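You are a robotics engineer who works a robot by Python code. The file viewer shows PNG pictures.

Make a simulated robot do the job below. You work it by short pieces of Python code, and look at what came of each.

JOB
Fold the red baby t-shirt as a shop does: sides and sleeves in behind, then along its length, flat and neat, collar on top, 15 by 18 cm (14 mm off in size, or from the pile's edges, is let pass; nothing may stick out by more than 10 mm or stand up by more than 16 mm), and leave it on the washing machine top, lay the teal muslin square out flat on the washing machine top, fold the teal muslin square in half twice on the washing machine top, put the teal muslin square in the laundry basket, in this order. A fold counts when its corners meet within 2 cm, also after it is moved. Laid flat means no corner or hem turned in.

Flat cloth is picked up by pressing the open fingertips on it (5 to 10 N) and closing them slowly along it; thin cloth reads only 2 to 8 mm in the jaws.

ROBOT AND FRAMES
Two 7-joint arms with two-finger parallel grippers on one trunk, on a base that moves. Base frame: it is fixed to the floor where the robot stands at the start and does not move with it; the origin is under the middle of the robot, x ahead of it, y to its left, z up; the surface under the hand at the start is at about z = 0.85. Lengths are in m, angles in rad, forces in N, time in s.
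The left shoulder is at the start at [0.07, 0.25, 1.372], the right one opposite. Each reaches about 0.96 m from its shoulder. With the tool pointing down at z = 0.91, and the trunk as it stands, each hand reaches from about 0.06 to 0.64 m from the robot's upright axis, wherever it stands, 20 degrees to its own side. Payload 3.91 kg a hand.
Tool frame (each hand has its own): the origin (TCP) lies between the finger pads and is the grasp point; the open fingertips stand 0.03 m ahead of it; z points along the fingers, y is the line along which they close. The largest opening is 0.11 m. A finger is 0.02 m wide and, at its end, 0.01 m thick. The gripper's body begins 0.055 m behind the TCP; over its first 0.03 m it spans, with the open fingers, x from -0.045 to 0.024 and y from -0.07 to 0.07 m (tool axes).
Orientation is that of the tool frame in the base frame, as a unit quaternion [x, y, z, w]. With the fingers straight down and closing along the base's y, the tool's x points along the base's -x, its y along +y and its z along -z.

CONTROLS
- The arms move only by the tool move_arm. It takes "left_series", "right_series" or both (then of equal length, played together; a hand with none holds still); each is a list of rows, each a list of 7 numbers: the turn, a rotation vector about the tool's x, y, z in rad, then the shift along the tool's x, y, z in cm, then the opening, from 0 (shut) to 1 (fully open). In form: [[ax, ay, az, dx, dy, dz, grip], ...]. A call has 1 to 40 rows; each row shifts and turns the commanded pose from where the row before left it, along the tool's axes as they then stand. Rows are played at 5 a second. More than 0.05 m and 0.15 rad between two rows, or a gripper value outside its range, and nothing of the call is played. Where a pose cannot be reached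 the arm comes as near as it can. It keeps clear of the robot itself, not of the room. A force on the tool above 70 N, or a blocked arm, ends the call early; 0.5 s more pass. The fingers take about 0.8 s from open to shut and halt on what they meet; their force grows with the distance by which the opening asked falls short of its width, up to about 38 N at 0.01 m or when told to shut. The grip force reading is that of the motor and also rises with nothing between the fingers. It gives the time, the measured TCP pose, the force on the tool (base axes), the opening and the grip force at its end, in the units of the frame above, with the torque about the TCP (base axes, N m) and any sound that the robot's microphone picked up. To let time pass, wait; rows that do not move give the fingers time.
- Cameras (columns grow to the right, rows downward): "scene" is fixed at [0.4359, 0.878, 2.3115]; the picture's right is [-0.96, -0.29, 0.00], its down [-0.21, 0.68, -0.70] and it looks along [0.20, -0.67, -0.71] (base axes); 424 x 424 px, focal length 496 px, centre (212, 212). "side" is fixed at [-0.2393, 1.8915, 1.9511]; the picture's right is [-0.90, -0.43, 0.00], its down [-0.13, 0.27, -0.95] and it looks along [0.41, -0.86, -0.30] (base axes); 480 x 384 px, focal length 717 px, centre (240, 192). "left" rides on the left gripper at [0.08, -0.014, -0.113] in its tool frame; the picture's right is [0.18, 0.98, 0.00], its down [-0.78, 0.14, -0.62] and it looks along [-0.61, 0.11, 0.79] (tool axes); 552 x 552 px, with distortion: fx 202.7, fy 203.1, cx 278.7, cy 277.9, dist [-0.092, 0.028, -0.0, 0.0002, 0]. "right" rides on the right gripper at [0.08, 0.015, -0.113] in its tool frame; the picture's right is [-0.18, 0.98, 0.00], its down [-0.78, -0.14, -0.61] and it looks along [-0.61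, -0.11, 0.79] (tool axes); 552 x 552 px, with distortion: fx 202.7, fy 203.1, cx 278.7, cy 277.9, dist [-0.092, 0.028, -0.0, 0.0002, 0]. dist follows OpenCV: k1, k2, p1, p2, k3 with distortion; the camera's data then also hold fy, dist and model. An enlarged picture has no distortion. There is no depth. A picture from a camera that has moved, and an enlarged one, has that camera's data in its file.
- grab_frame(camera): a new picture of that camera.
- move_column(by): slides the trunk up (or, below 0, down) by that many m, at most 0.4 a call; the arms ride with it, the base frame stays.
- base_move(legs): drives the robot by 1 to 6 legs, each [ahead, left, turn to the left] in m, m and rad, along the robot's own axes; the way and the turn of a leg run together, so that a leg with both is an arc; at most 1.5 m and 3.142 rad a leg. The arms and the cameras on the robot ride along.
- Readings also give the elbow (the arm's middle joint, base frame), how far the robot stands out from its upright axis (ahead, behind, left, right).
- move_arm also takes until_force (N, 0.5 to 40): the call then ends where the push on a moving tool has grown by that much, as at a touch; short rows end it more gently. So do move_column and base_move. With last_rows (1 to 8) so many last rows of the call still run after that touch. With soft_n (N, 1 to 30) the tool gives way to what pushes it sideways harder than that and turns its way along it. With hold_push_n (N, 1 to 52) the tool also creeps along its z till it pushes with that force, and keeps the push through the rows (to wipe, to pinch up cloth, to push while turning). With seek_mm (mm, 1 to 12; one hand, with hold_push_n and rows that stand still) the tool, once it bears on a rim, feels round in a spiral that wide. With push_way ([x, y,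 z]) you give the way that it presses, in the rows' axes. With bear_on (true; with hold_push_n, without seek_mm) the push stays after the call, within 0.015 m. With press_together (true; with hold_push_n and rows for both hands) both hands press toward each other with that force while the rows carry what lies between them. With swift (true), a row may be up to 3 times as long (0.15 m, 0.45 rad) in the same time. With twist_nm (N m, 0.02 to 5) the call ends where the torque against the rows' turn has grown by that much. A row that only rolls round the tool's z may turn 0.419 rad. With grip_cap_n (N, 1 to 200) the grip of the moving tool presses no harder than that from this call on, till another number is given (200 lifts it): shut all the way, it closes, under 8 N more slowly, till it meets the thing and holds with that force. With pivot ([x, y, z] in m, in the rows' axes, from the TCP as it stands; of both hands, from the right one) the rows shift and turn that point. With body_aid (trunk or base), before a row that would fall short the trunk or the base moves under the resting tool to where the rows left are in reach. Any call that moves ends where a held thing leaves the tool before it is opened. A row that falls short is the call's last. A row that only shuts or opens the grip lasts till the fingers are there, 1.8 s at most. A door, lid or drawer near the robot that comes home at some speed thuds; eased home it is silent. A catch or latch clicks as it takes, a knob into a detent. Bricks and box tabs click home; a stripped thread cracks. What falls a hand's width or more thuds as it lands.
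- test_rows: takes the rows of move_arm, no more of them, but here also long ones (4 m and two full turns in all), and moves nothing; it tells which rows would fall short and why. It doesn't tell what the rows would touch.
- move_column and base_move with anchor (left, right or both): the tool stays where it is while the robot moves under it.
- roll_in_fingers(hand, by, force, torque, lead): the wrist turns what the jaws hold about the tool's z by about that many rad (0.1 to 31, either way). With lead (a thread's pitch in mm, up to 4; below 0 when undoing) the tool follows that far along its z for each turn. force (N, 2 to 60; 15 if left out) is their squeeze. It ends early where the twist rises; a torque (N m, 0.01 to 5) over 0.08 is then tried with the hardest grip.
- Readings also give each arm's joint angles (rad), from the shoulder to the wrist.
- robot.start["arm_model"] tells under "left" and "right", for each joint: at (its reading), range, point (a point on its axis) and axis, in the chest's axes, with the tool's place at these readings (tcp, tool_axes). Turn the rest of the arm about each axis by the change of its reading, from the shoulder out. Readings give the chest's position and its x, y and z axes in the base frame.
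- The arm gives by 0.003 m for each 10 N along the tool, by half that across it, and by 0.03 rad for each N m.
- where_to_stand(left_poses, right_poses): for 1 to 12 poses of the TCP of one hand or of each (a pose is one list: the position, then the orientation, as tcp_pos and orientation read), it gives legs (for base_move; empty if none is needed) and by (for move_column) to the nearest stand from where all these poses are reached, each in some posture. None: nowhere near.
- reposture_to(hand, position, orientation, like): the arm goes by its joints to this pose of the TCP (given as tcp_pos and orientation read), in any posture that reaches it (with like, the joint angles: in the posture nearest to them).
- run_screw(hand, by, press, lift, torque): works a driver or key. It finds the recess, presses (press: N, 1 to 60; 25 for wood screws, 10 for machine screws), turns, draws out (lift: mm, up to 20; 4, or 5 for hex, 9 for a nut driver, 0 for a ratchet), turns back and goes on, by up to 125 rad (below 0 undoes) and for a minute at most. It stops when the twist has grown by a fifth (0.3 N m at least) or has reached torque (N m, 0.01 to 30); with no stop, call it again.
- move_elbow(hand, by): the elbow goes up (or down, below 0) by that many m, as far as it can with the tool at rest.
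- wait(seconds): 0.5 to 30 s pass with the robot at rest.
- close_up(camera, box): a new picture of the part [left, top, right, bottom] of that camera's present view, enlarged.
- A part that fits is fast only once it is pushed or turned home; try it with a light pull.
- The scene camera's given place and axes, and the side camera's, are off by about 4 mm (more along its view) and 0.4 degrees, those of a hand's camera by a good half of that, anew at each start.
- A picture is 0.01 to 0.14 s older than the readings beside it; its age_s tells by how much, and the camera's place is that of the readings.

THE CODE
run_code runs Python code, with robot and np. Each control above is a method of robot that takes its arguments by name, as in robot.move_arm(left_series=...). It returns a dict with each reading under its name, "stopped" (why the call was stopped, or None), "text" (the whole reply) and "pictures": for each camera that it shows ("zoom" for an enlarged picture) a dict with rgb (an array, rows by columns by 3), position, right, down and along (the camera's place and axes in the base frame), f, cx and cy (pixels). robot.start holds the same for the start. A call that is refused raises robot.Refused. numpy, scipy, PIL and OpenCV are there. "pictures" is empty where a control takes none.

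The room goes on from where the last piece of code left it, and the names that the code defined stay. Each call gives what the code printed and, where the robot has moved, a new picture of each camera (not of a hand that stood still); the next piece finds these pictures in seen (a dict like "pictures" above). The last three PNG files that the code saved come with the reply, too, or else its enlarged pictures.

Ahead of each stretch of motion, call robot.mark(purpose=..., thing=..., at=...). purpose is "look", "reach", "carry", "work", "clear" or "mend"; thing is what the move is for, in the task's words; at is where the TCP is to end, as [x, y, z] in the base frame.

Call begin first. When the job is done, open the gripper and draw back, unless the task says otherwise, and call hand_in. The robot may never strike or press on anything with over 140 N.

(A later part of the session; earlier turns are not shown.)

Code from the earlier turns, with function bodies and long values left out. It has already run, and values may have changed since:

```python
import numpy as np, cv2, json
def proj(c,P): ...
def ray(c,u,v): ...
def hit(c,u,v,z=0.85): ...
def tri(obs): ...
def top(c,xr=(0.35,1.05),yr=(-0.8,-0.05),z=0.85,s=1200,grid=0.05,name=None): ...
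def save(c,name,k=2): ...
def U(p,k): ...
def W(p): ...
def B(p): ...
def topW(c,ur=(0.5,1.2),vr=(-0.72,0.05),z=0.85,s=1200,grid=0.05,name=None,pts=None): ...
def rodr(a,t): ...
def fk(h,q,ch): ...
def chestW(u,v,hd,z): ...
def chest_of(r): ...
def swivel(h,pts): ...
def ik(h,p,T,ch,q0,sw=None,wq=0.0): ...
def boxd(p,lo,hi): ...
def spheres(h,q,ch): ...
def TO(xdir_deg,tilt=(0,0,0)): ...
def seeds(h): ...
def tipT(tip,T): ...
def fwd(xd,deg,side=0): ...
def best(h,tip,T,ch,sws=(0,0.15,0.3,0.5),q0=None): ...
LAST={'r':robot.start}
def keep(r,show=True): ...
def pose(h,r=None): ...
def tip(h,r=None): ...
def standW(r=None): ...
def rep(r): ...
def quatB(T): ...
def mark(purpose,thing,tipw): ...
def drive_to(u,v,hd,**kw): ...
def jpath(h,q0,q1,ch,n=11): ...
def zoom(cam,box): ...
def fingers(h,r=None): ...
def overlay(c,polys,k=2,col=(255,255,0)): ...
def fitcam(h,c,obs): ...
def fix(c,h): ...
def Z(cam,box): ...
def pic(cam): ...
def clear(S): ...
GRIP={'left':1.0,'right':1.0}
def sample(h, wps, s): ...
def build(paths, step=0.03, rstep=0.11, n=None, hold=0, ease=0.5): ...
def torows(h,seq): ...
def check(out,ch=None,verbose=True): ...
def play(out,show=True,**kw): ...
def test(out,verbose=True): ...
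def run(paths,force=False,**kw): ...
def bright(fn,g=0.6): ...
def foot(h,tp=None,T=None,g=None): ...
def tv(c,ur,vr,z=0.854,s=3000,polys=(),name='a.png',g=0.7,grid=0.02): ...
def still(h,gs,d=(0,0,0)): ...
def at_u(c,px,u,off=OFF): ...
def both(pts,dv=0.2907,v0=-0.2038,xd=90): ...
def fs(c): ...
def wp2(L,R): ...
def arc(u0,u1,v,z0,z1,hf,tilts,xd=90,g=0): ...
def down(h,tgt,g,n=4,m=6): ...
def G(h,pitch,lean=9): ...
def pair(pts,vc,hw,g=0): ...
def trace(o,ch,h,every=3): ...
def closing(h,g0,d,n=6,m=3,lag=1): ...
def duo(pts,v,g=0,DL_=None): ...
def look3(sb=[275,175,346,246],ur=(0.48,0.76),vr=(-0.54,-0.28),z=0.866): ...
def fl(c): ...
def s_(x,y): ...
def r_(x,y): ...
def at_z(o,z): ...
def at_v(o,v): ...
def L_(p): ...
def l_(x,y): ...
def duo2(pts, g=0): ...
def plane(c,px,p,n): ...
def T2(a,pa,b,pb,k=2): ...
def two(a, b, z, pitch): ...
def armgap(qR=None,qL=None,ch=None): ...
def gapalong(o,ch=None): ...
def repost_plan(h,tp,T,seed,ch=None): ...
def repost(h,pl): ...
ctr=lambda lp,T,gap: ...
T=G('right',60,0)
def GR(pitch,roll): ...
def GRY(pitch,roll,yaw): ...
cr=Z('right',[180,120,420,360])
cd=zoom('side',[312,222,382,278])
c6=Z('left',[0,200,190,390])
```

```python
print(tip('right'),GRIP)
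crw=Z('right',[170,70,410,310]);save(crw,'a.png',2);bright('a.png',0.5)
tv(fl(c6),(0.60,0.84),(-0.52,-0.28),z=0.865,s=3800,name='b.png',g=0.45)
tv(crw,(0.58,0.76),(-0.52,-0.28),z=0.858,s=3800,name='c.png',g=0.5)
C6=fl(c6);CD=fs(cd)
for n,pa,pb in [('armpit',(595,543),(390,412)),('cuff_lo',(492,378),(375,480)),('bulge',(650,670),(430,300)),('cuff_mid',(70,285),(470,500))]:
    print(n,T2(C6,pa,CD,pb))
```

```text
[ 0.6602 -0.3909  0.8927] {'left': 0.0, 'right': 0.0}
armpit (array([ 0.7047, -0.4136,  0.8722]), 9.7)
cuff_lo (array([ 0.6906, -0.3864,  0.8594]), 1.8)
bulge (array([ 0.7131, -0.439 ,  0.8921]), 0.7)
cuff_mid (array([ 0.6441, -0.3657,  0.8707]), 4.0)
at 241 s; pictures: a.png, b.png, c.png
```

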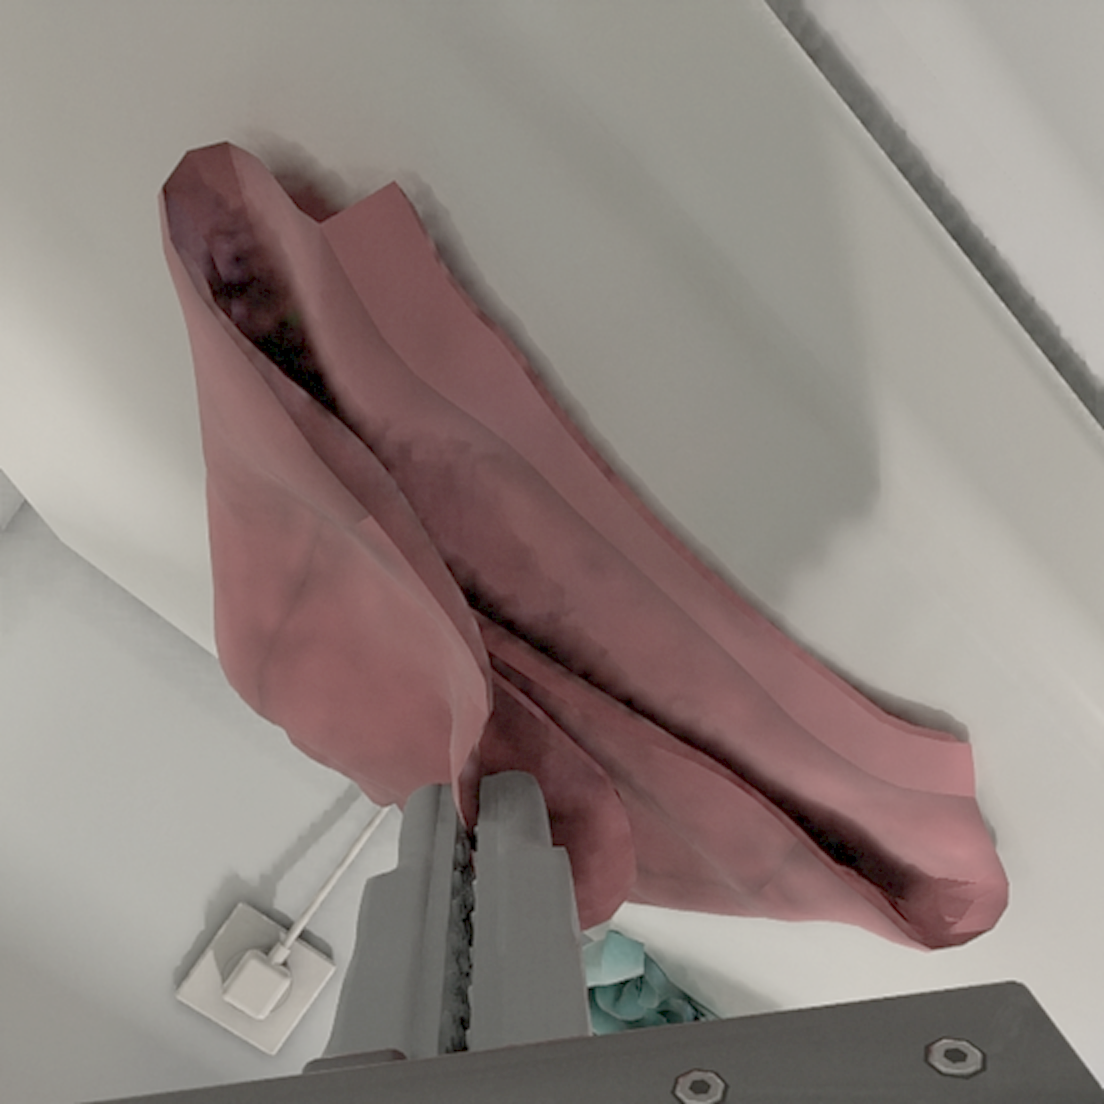

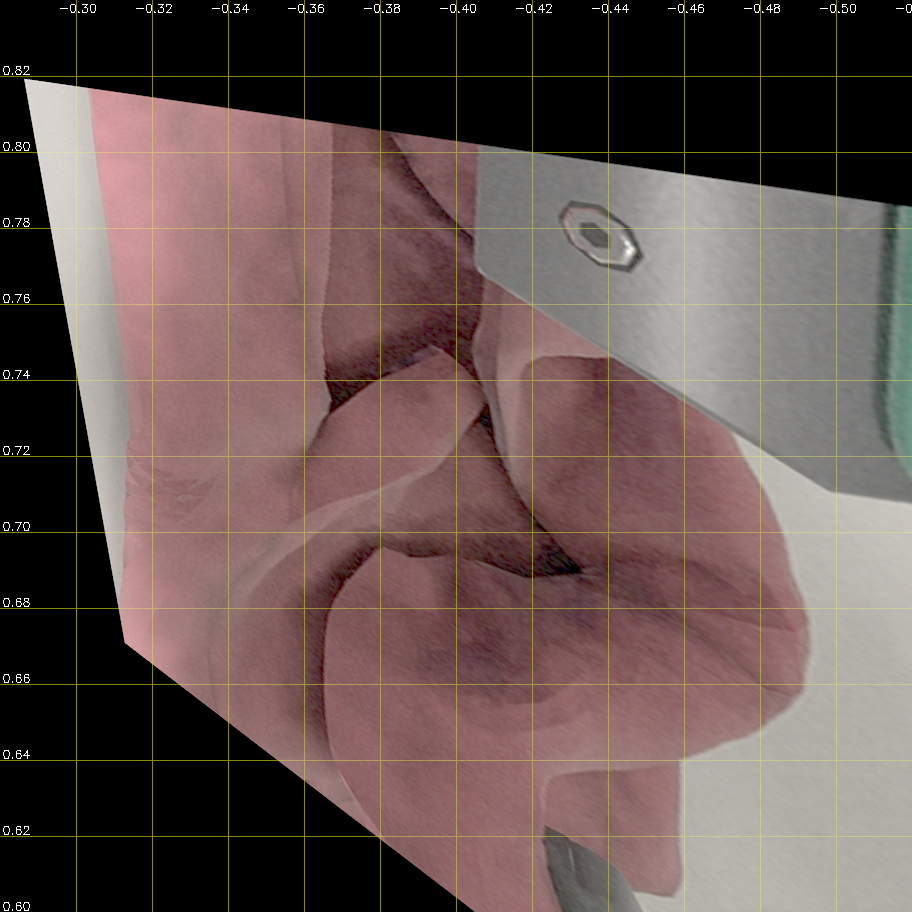

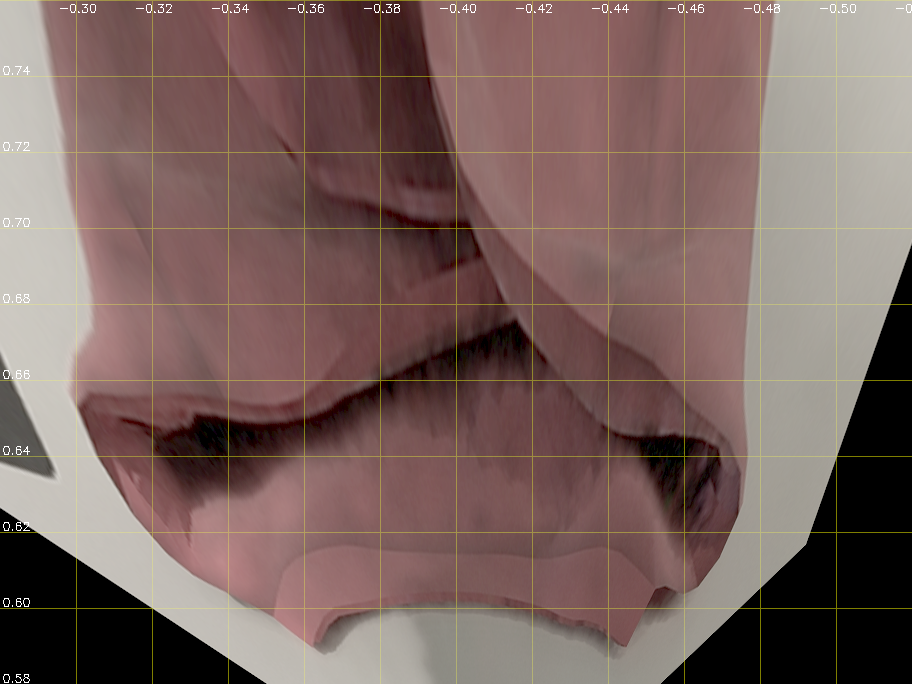

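```python
r=run({'right':[((0.668,-0.394,0.890),GRY(60,28,-10),0)]},step=0.008,rstep=0.1,show=False)
r=run({'right':[((0.669,-0.394,0.892),GRY(60,26,-10),0.014),((0.682,-0.375,0.890),GRY(58,18,-10),0.014),((0.692,-0.357,0.888),GRY(57,10,-10),0.014)]},step=0.006,rstep=0.1)
cr=Z('right',[180,90,420,330]);save(cr,'a.png',2);bright('a.png',0.5)
cd=zoom('side',[312,222,382,278]);save(cd,'b.png',2);bright('b.png',0.55)
c6=Z('left',[0,200,190,390]);save(c6,'c.png',2);bright('c.png',0.45)
```

```text
chk right 2 err 0.0000 marg [0.66 0.25 2.38 0.53 2.12 1.46 2.55] end sw -0.43 {'top': 0.026}
 chk right 10 err 0.0000 marg [0.67 0.28 2.26 0.54 2.08 1.29 2.32] end sw -0.35 {'top': 0.024}
t 244.2 stopped None stand [ 0.2101 -0.2248  0.0236  1.4009]
  left tip [ 0.8846 -0.3247  0.8775] z [ 0.03 -0.17 -0.98] x [ 0.    0.98 -0.17] F [0.4 0.4 0.2] gap 0.0035 gf 38.5
     q [ 0.85 -0.27 -0.72  0.62  0.5  -1.32 -0.99] elb [ 0.571 -0.083  1.16 ] sw 0.41 {}
  right tip [ 0.6918 -0.3566  0.8885] z [ 0.83 -0.14 -0.54] x [-0.26 -0.95 -0.14] F [-0.4 -2.2 -1. ] gap 0.0145 gf 0.1
     q [-0.38 -0.1  -0.31  1.92 -0.78 -0.72 -0.68] elb [ 0.152 -0.43   1.025] sw -0.36 {'wall': 0.079, 'top': 0.026}
at 245 s; pictures: scene, right, side, a.png, b.png, c.png
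```

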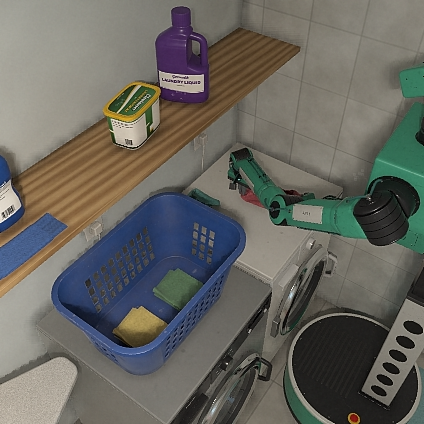

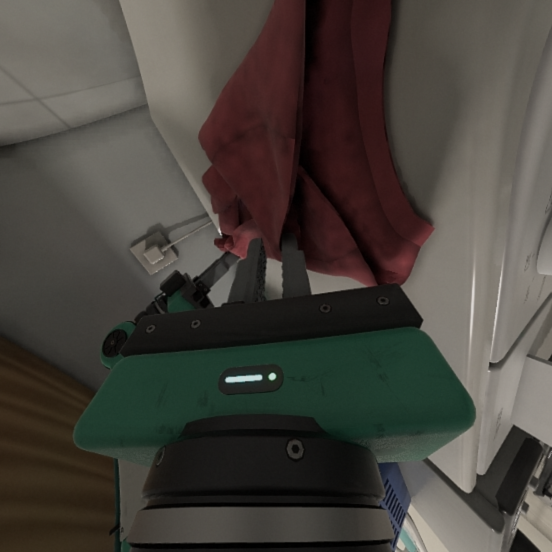

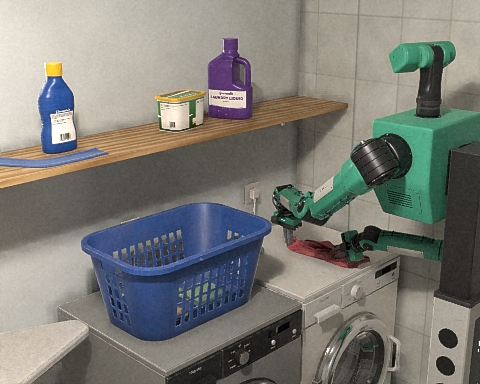

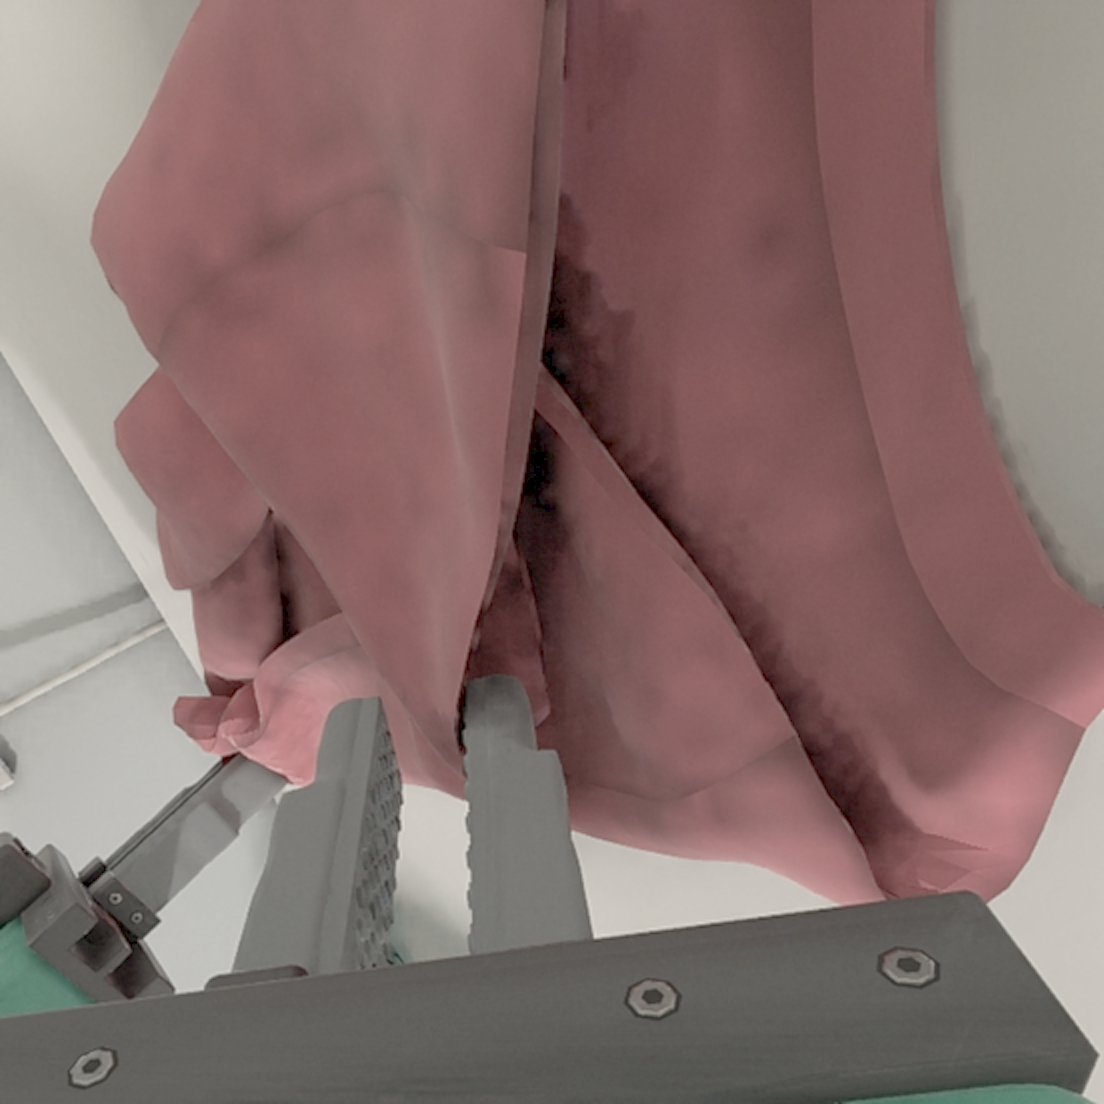

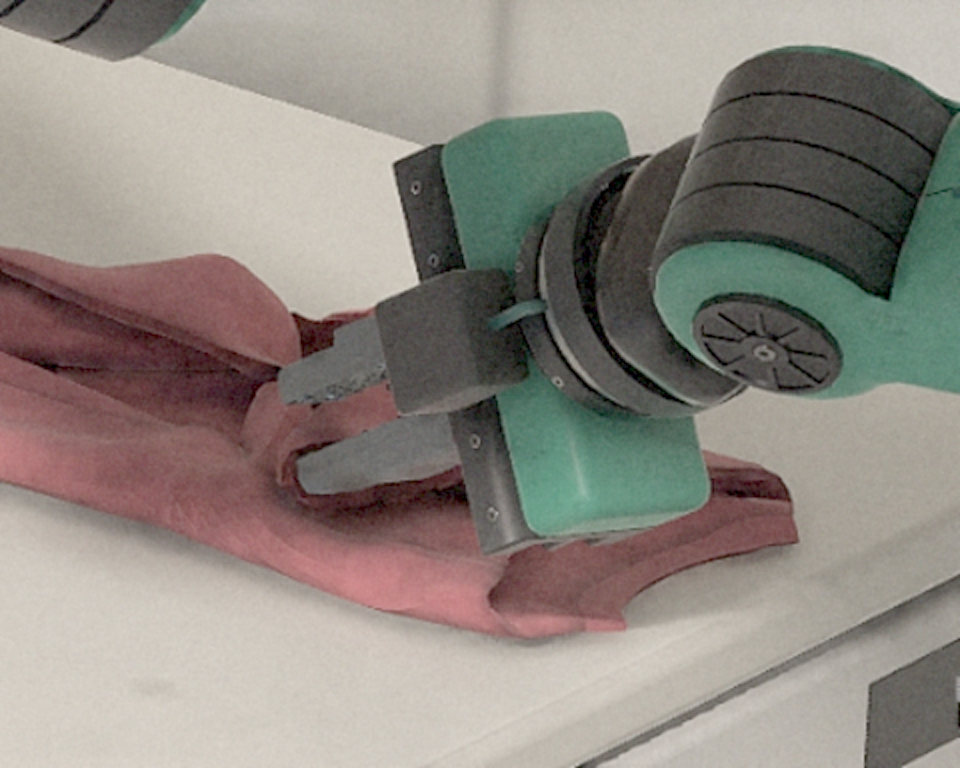

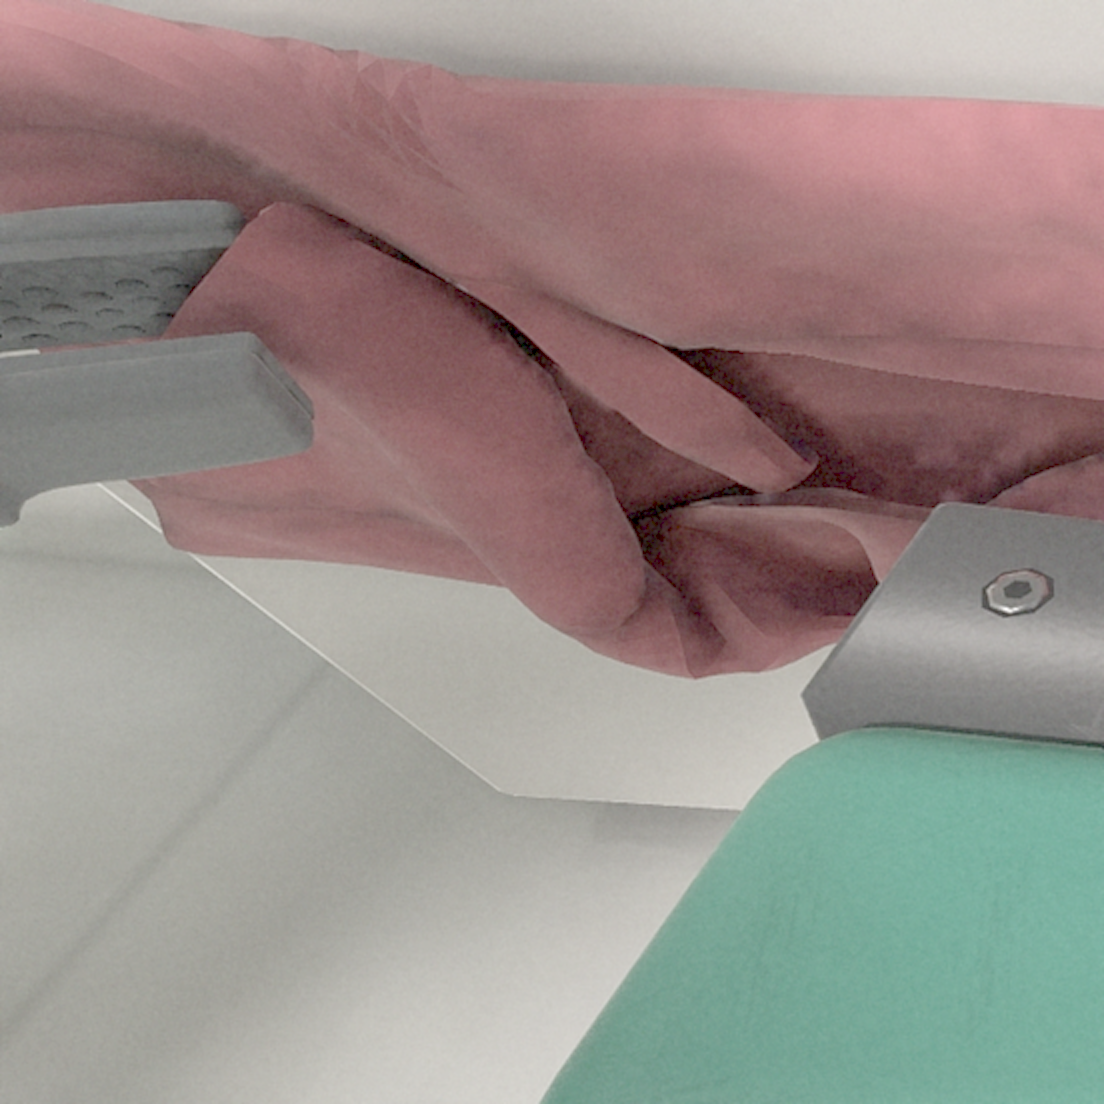

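```python
crw=Z('right',[170,0,470,300]);save(crw,'a.png',2);bright('a.png',0.5)
c4=zoom('side',[340,240,380,272]);save(c4,'b.png',2);bright('b.png',0.55)
cs=zoom('scene',[285,165,345,225]);save(cs,'c.png',2)
print(W(crw['position']))
```

```text
[ 0.545  -0.4069  0.94  ]
at 245 s; pictures: a.png, b.png, c.png
```

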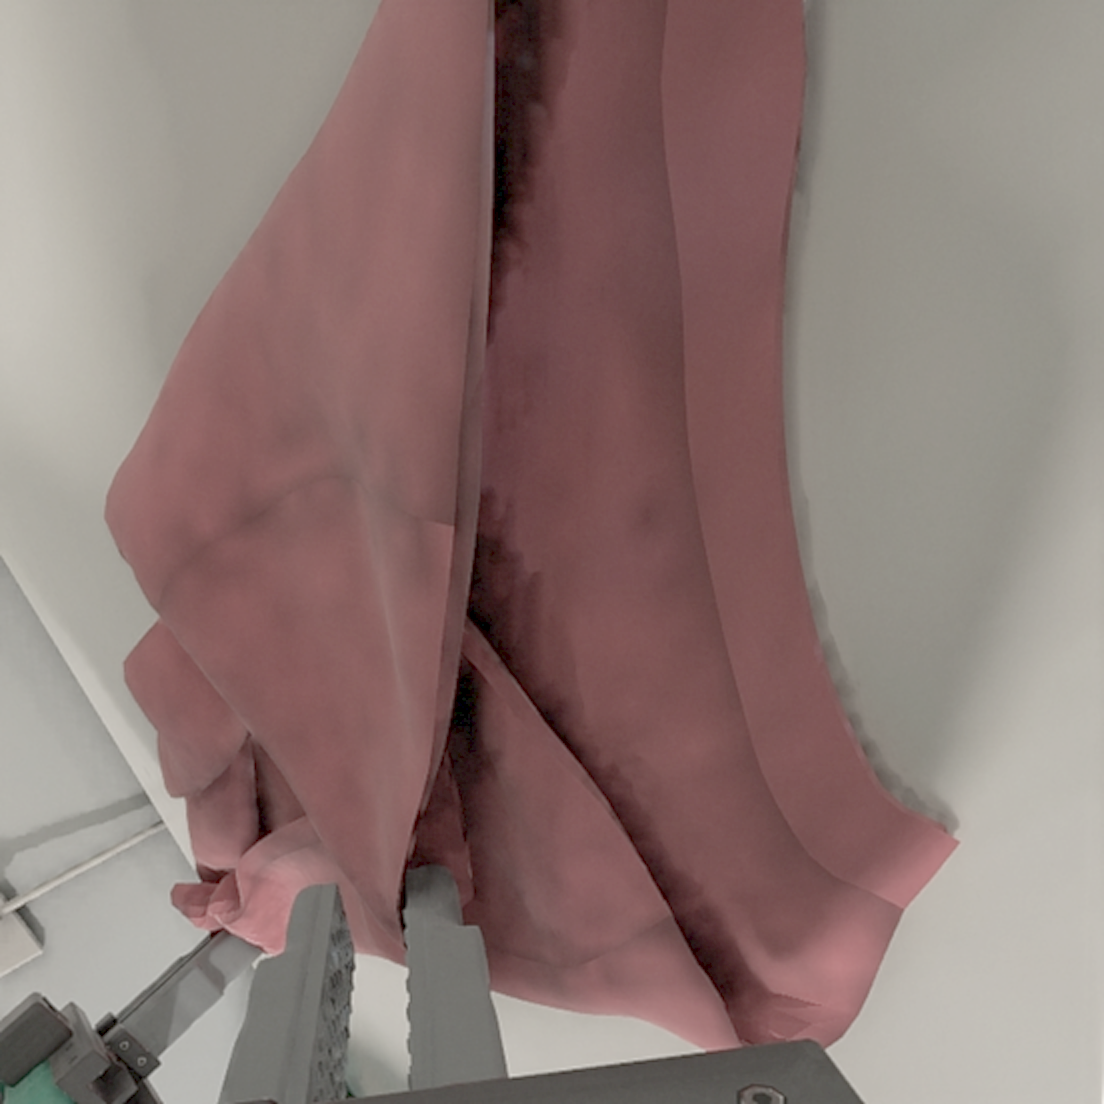

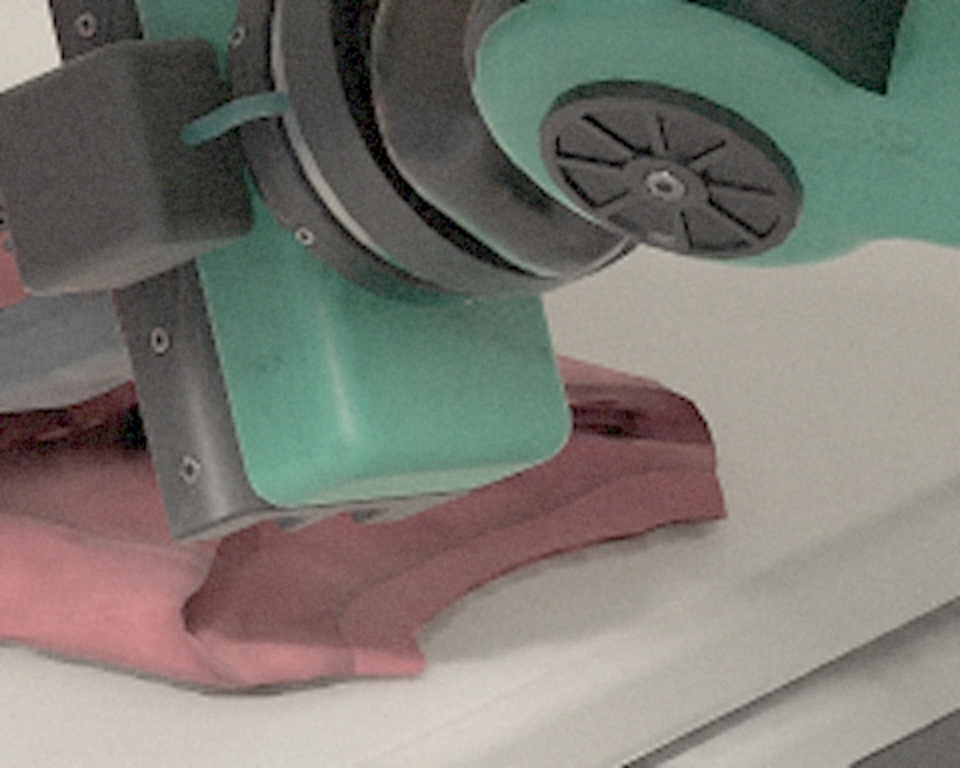

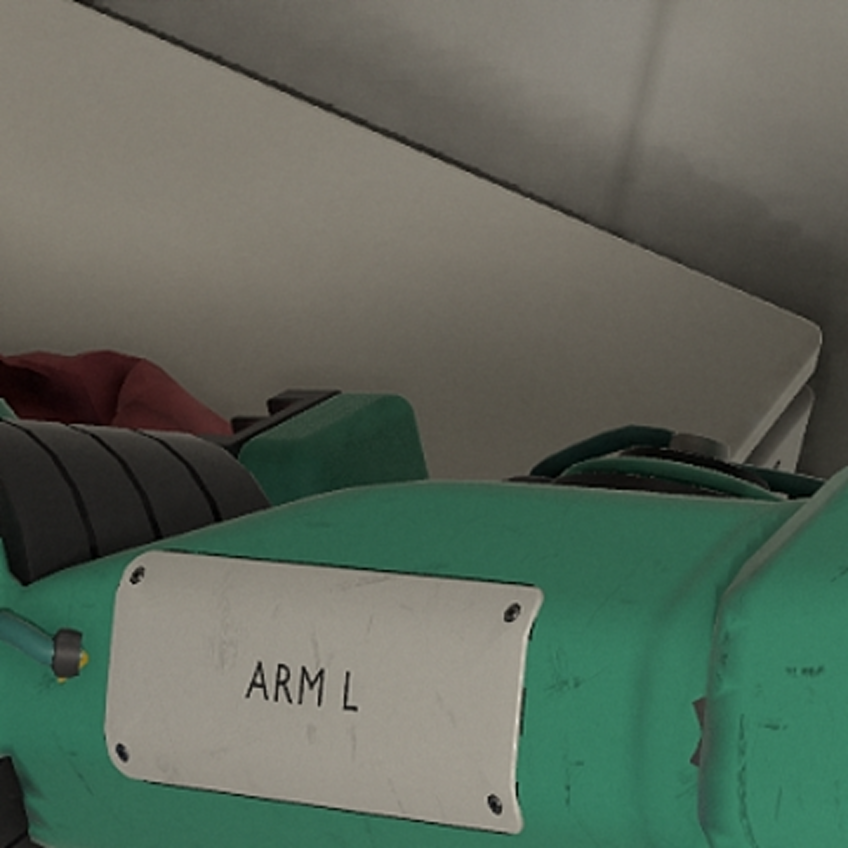

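```python
r=run({'right':[((0.686,-0.375,0.885),GRY(57,6,-8),0.014),((0.665,-0.378,0.890),GRY(57,4,-6),0.018),((0.652,-0.382,0.912),GRY(54,2,-4),0.022)]},step=0.008,rstep=0.1,show=False)
P={'right':[((0.67,-0.395,0.965),G('right',42,0),0.03),((0.73,-0.405,0.985),G('right',26,0),0.03)]}
o=build(P);check(o);print(gapalong(o))
r=run(P)
cr=Z('right',[230,90,530,390]);save(cr,'a.png',2);bright('a.png',0.5)
cd=zoom('side',[290,218,380,290]);save(cd,'b.png',2);bright('b.png',0.55)
tv(cr,(0.57,0.92),(-0.52,-0.28),z=0.862,s=3000,name='c.png',g=0.5)
```

```text
chk right 11 err 0.0000 marg [0.71 0.33 2.2  0.42 2.1  1.17 2.13] end sw -0.09 {'wall': 0.033, 'top': 0.02}
 chk right 6 err 0.0000 marg [0.75 0.56 2.19 0.27 2.4  0.31 1.77] end sw 0.20 {'wall': 0.0}
[0.144 0.131 0.118 0.103 0.086 0.075]
 chk right 6 err 0.0000 marg [0.75 0.56 2.19 0.27 2.4  0.31 1.77] end sw 0.20 {'wall': 0.0}
NOT PLAYED
at 247 s; pictures: scene, right, side, a.png, b.png, c.png
```

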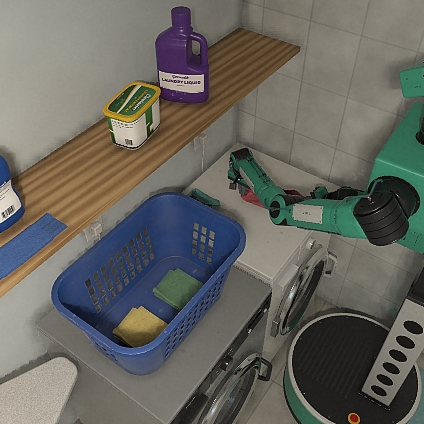

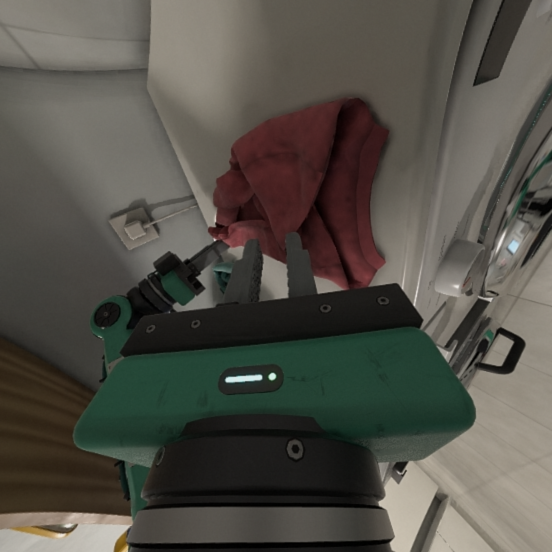

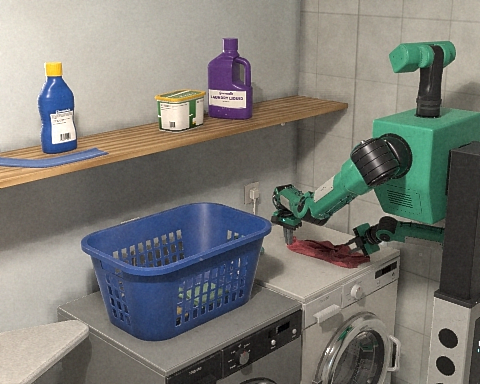

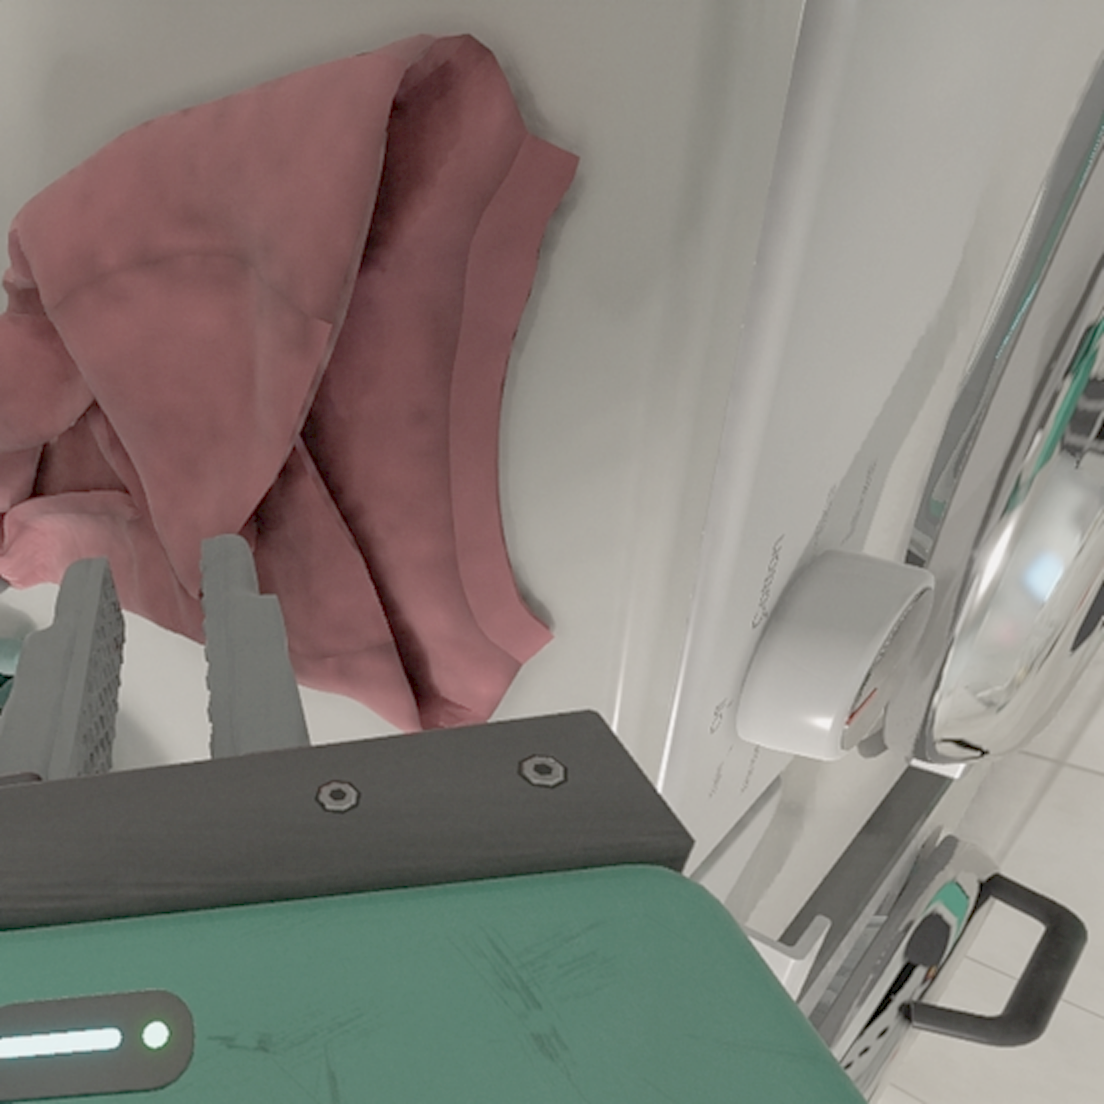

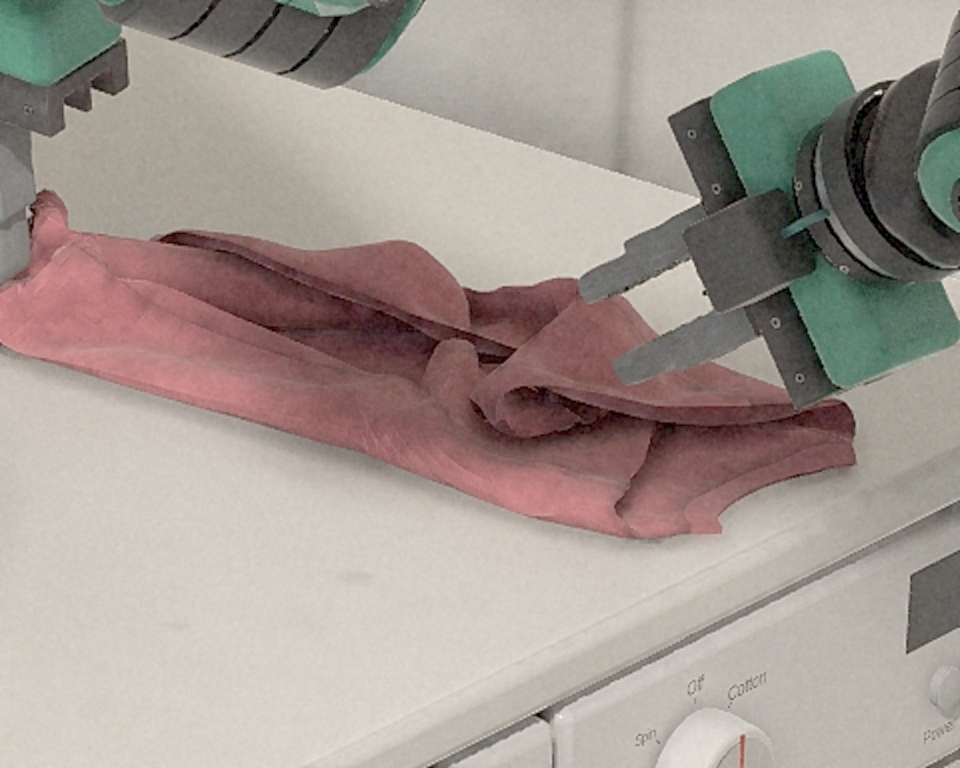

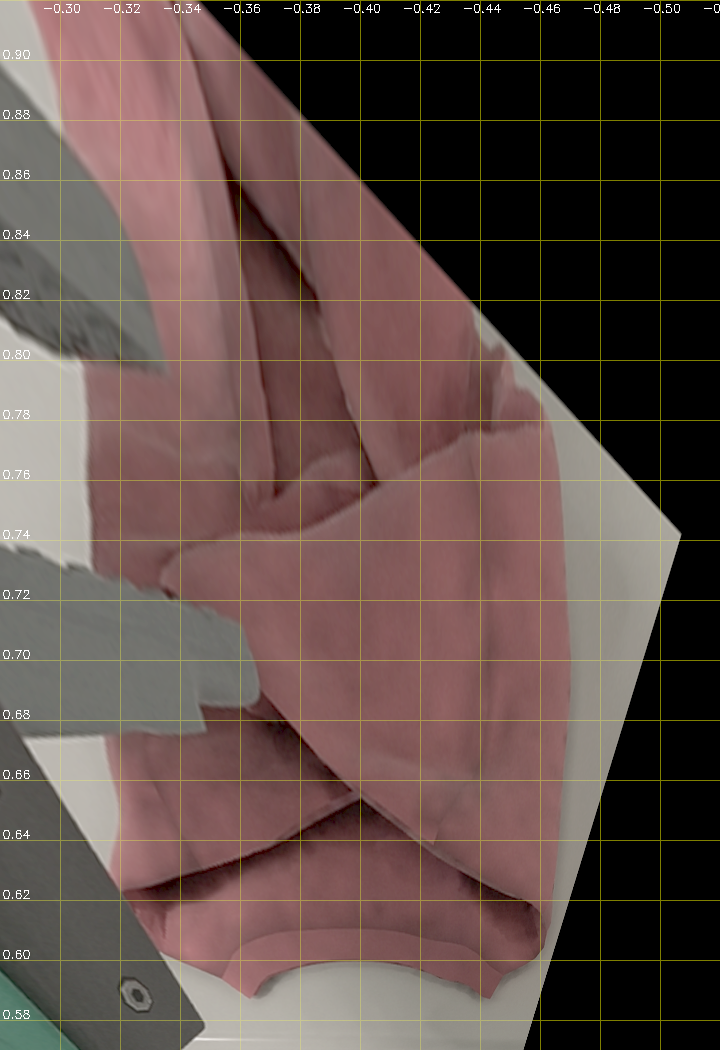

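```python
print(np.round(LAST['r']['right_joint angles'],2))
mark('mend','red baby t-shirt',(0.86,-0.41,0.86))
r=run({'right':[((0.66,-0.384,0.95),GRY(48,6,-4),0.03)]},show=False)
pl=repost_plan('right',(0.82,-0.435,0.965),G('right',15,0),[0.3,-0.1,0.1,1.8,-0.1,-1.8,-1.44])
q0=np.array(LAST['r']['right_joint angles']);print([round(armgap(q0*(1-a)+pl[2]*a),3) for a in np.linspace(0,1,8)])
```

```text
[-0.44  0.12 -0.37  2.1  -0.58 -0.83 -0.87]
 chk right 2 err 0.0000 marg [0.75 0.51 2.2  0.31 2.38 0.93 2.04] end sw -0.05 {'wall': 0.034}
[ 0.31 -0.07  0.    1.73 -0.08 -1.78 -1.56] e 0.0 sw -0.08 {'wall': 0.04, 'shelf': 0.167, 'basket': 0.377, 'top': 0.1, 'back': 0.252}
[[ 0.658 -0.384  0.952]
 [ 0.687 -0.403  0.941]
 [ 0.714 -0.419  0.933]
 [ 0.74  -0.431  0.931]
 [ 0.763 -0.439  0.932]
 [ 0.784 -0.443  0.939]
 [ 0.803 -0.441  0.949]
 [ 0.82  -0.435  0.965]]
[np.float64(0.131), np.float64(0.121), np.float64(0.101), np.float64(0.077), np.float64(0.06), np.float64(0.051), np.float64(0.049), np.float64(0.041)]
at 248 s; pictures: scene, right, side
```

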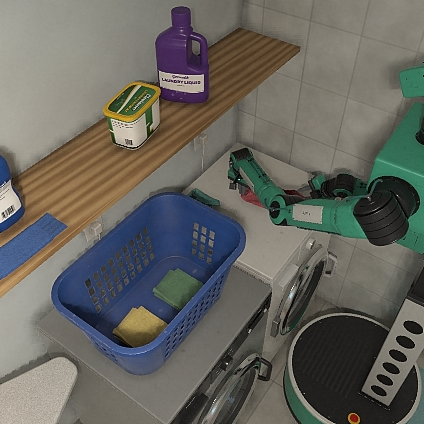

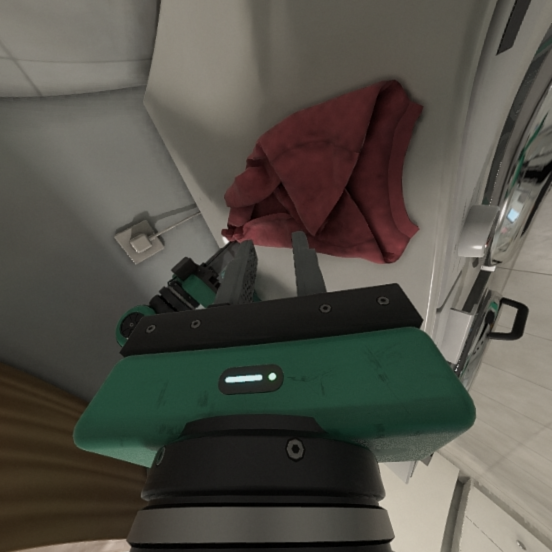

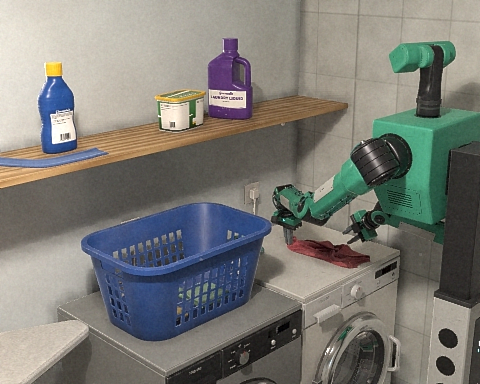

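```python
pl=repost_plan('right',(0.85,-0.425,0.965),G('right',10,0),[0.35,-0.1,0.1,1.7,-0.1,-1.8,-1.5])
q0=np.array(LAST['r']['right_joint angles']);print([float(round(armgap(q0*(1-a)+pl[2]*a),3)) for a in np.linspace(0,1,8)])
r=repost('right',pl)
cr=Z('right',[200,90,540,430]);save(cr,'a.png',2);bright('a.png',0.5)
cd=zoom('side',[285,218,375,290]);save(cd,'b.png',2);bright('b.png',0.55)
tv(cr,(0.57,0.94),(-0.52,-0.28),z=0.862,s=3000,name='c.png',g=0.5)
```

```text
[ 0.43 -0.1   0.02  1.57 -0.11 -1.82 -1.57] e 0.0 sw -0.11 {'wall': 0.04, 'shelf': 0.148, 'basket': 0.371, 'top': 0.094, 'back': 0.212}
[[ 0.658 -0.384  0.952]
 [ 0.693 -0.404  0.936]
 [ 0.725 -0.422  0.925]
 [ 0.756 -0.434  0.921]
 [ 0.783 -0.441  0.923]
 [ 0.808 -0.442  0.93 ]
 [ 0.831 -0.437  0.944]
 [ 0.85  -0.425  0.965]]
[0.131, 0.119, 0.087, 0.059, 0.041, 0.034, 0.036, 0.024]
t 250.7 stopped None stand [ 0.2101 -0.2248  0.0236  1.4017]
  left tip [ 0.8847 -0.3249  0.8773] z [ 0.03 -0.17 -0.98] x [ 0.    0.98 -0.17] F [-0.3  0.1  0. ] gap 0.0035 gf 37.5
     q [ 0.84 -0.27 -0.72  0.63  0.5  -1.32 -0.99] elb [ 0.57  -0.083  1.159] sw 0.41 {}
  right tip [ 0.8497 -0.4247  0.9651] z [ 0.17 -0.   -0.99] x [-0. -1.  0.] F [ 0.1 -0.1  0.2] gap 0.0299 gf 0.0
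     q [ 0.42 -0.1   0.02  1.59 -0.12 -1.83 -1.57] elb [ 0.464 -0.425  1.047] sw -0.11 {'wall': 0.079}
at 251 s; pictures: scene, right, side, a.png, b.png, c.png
```

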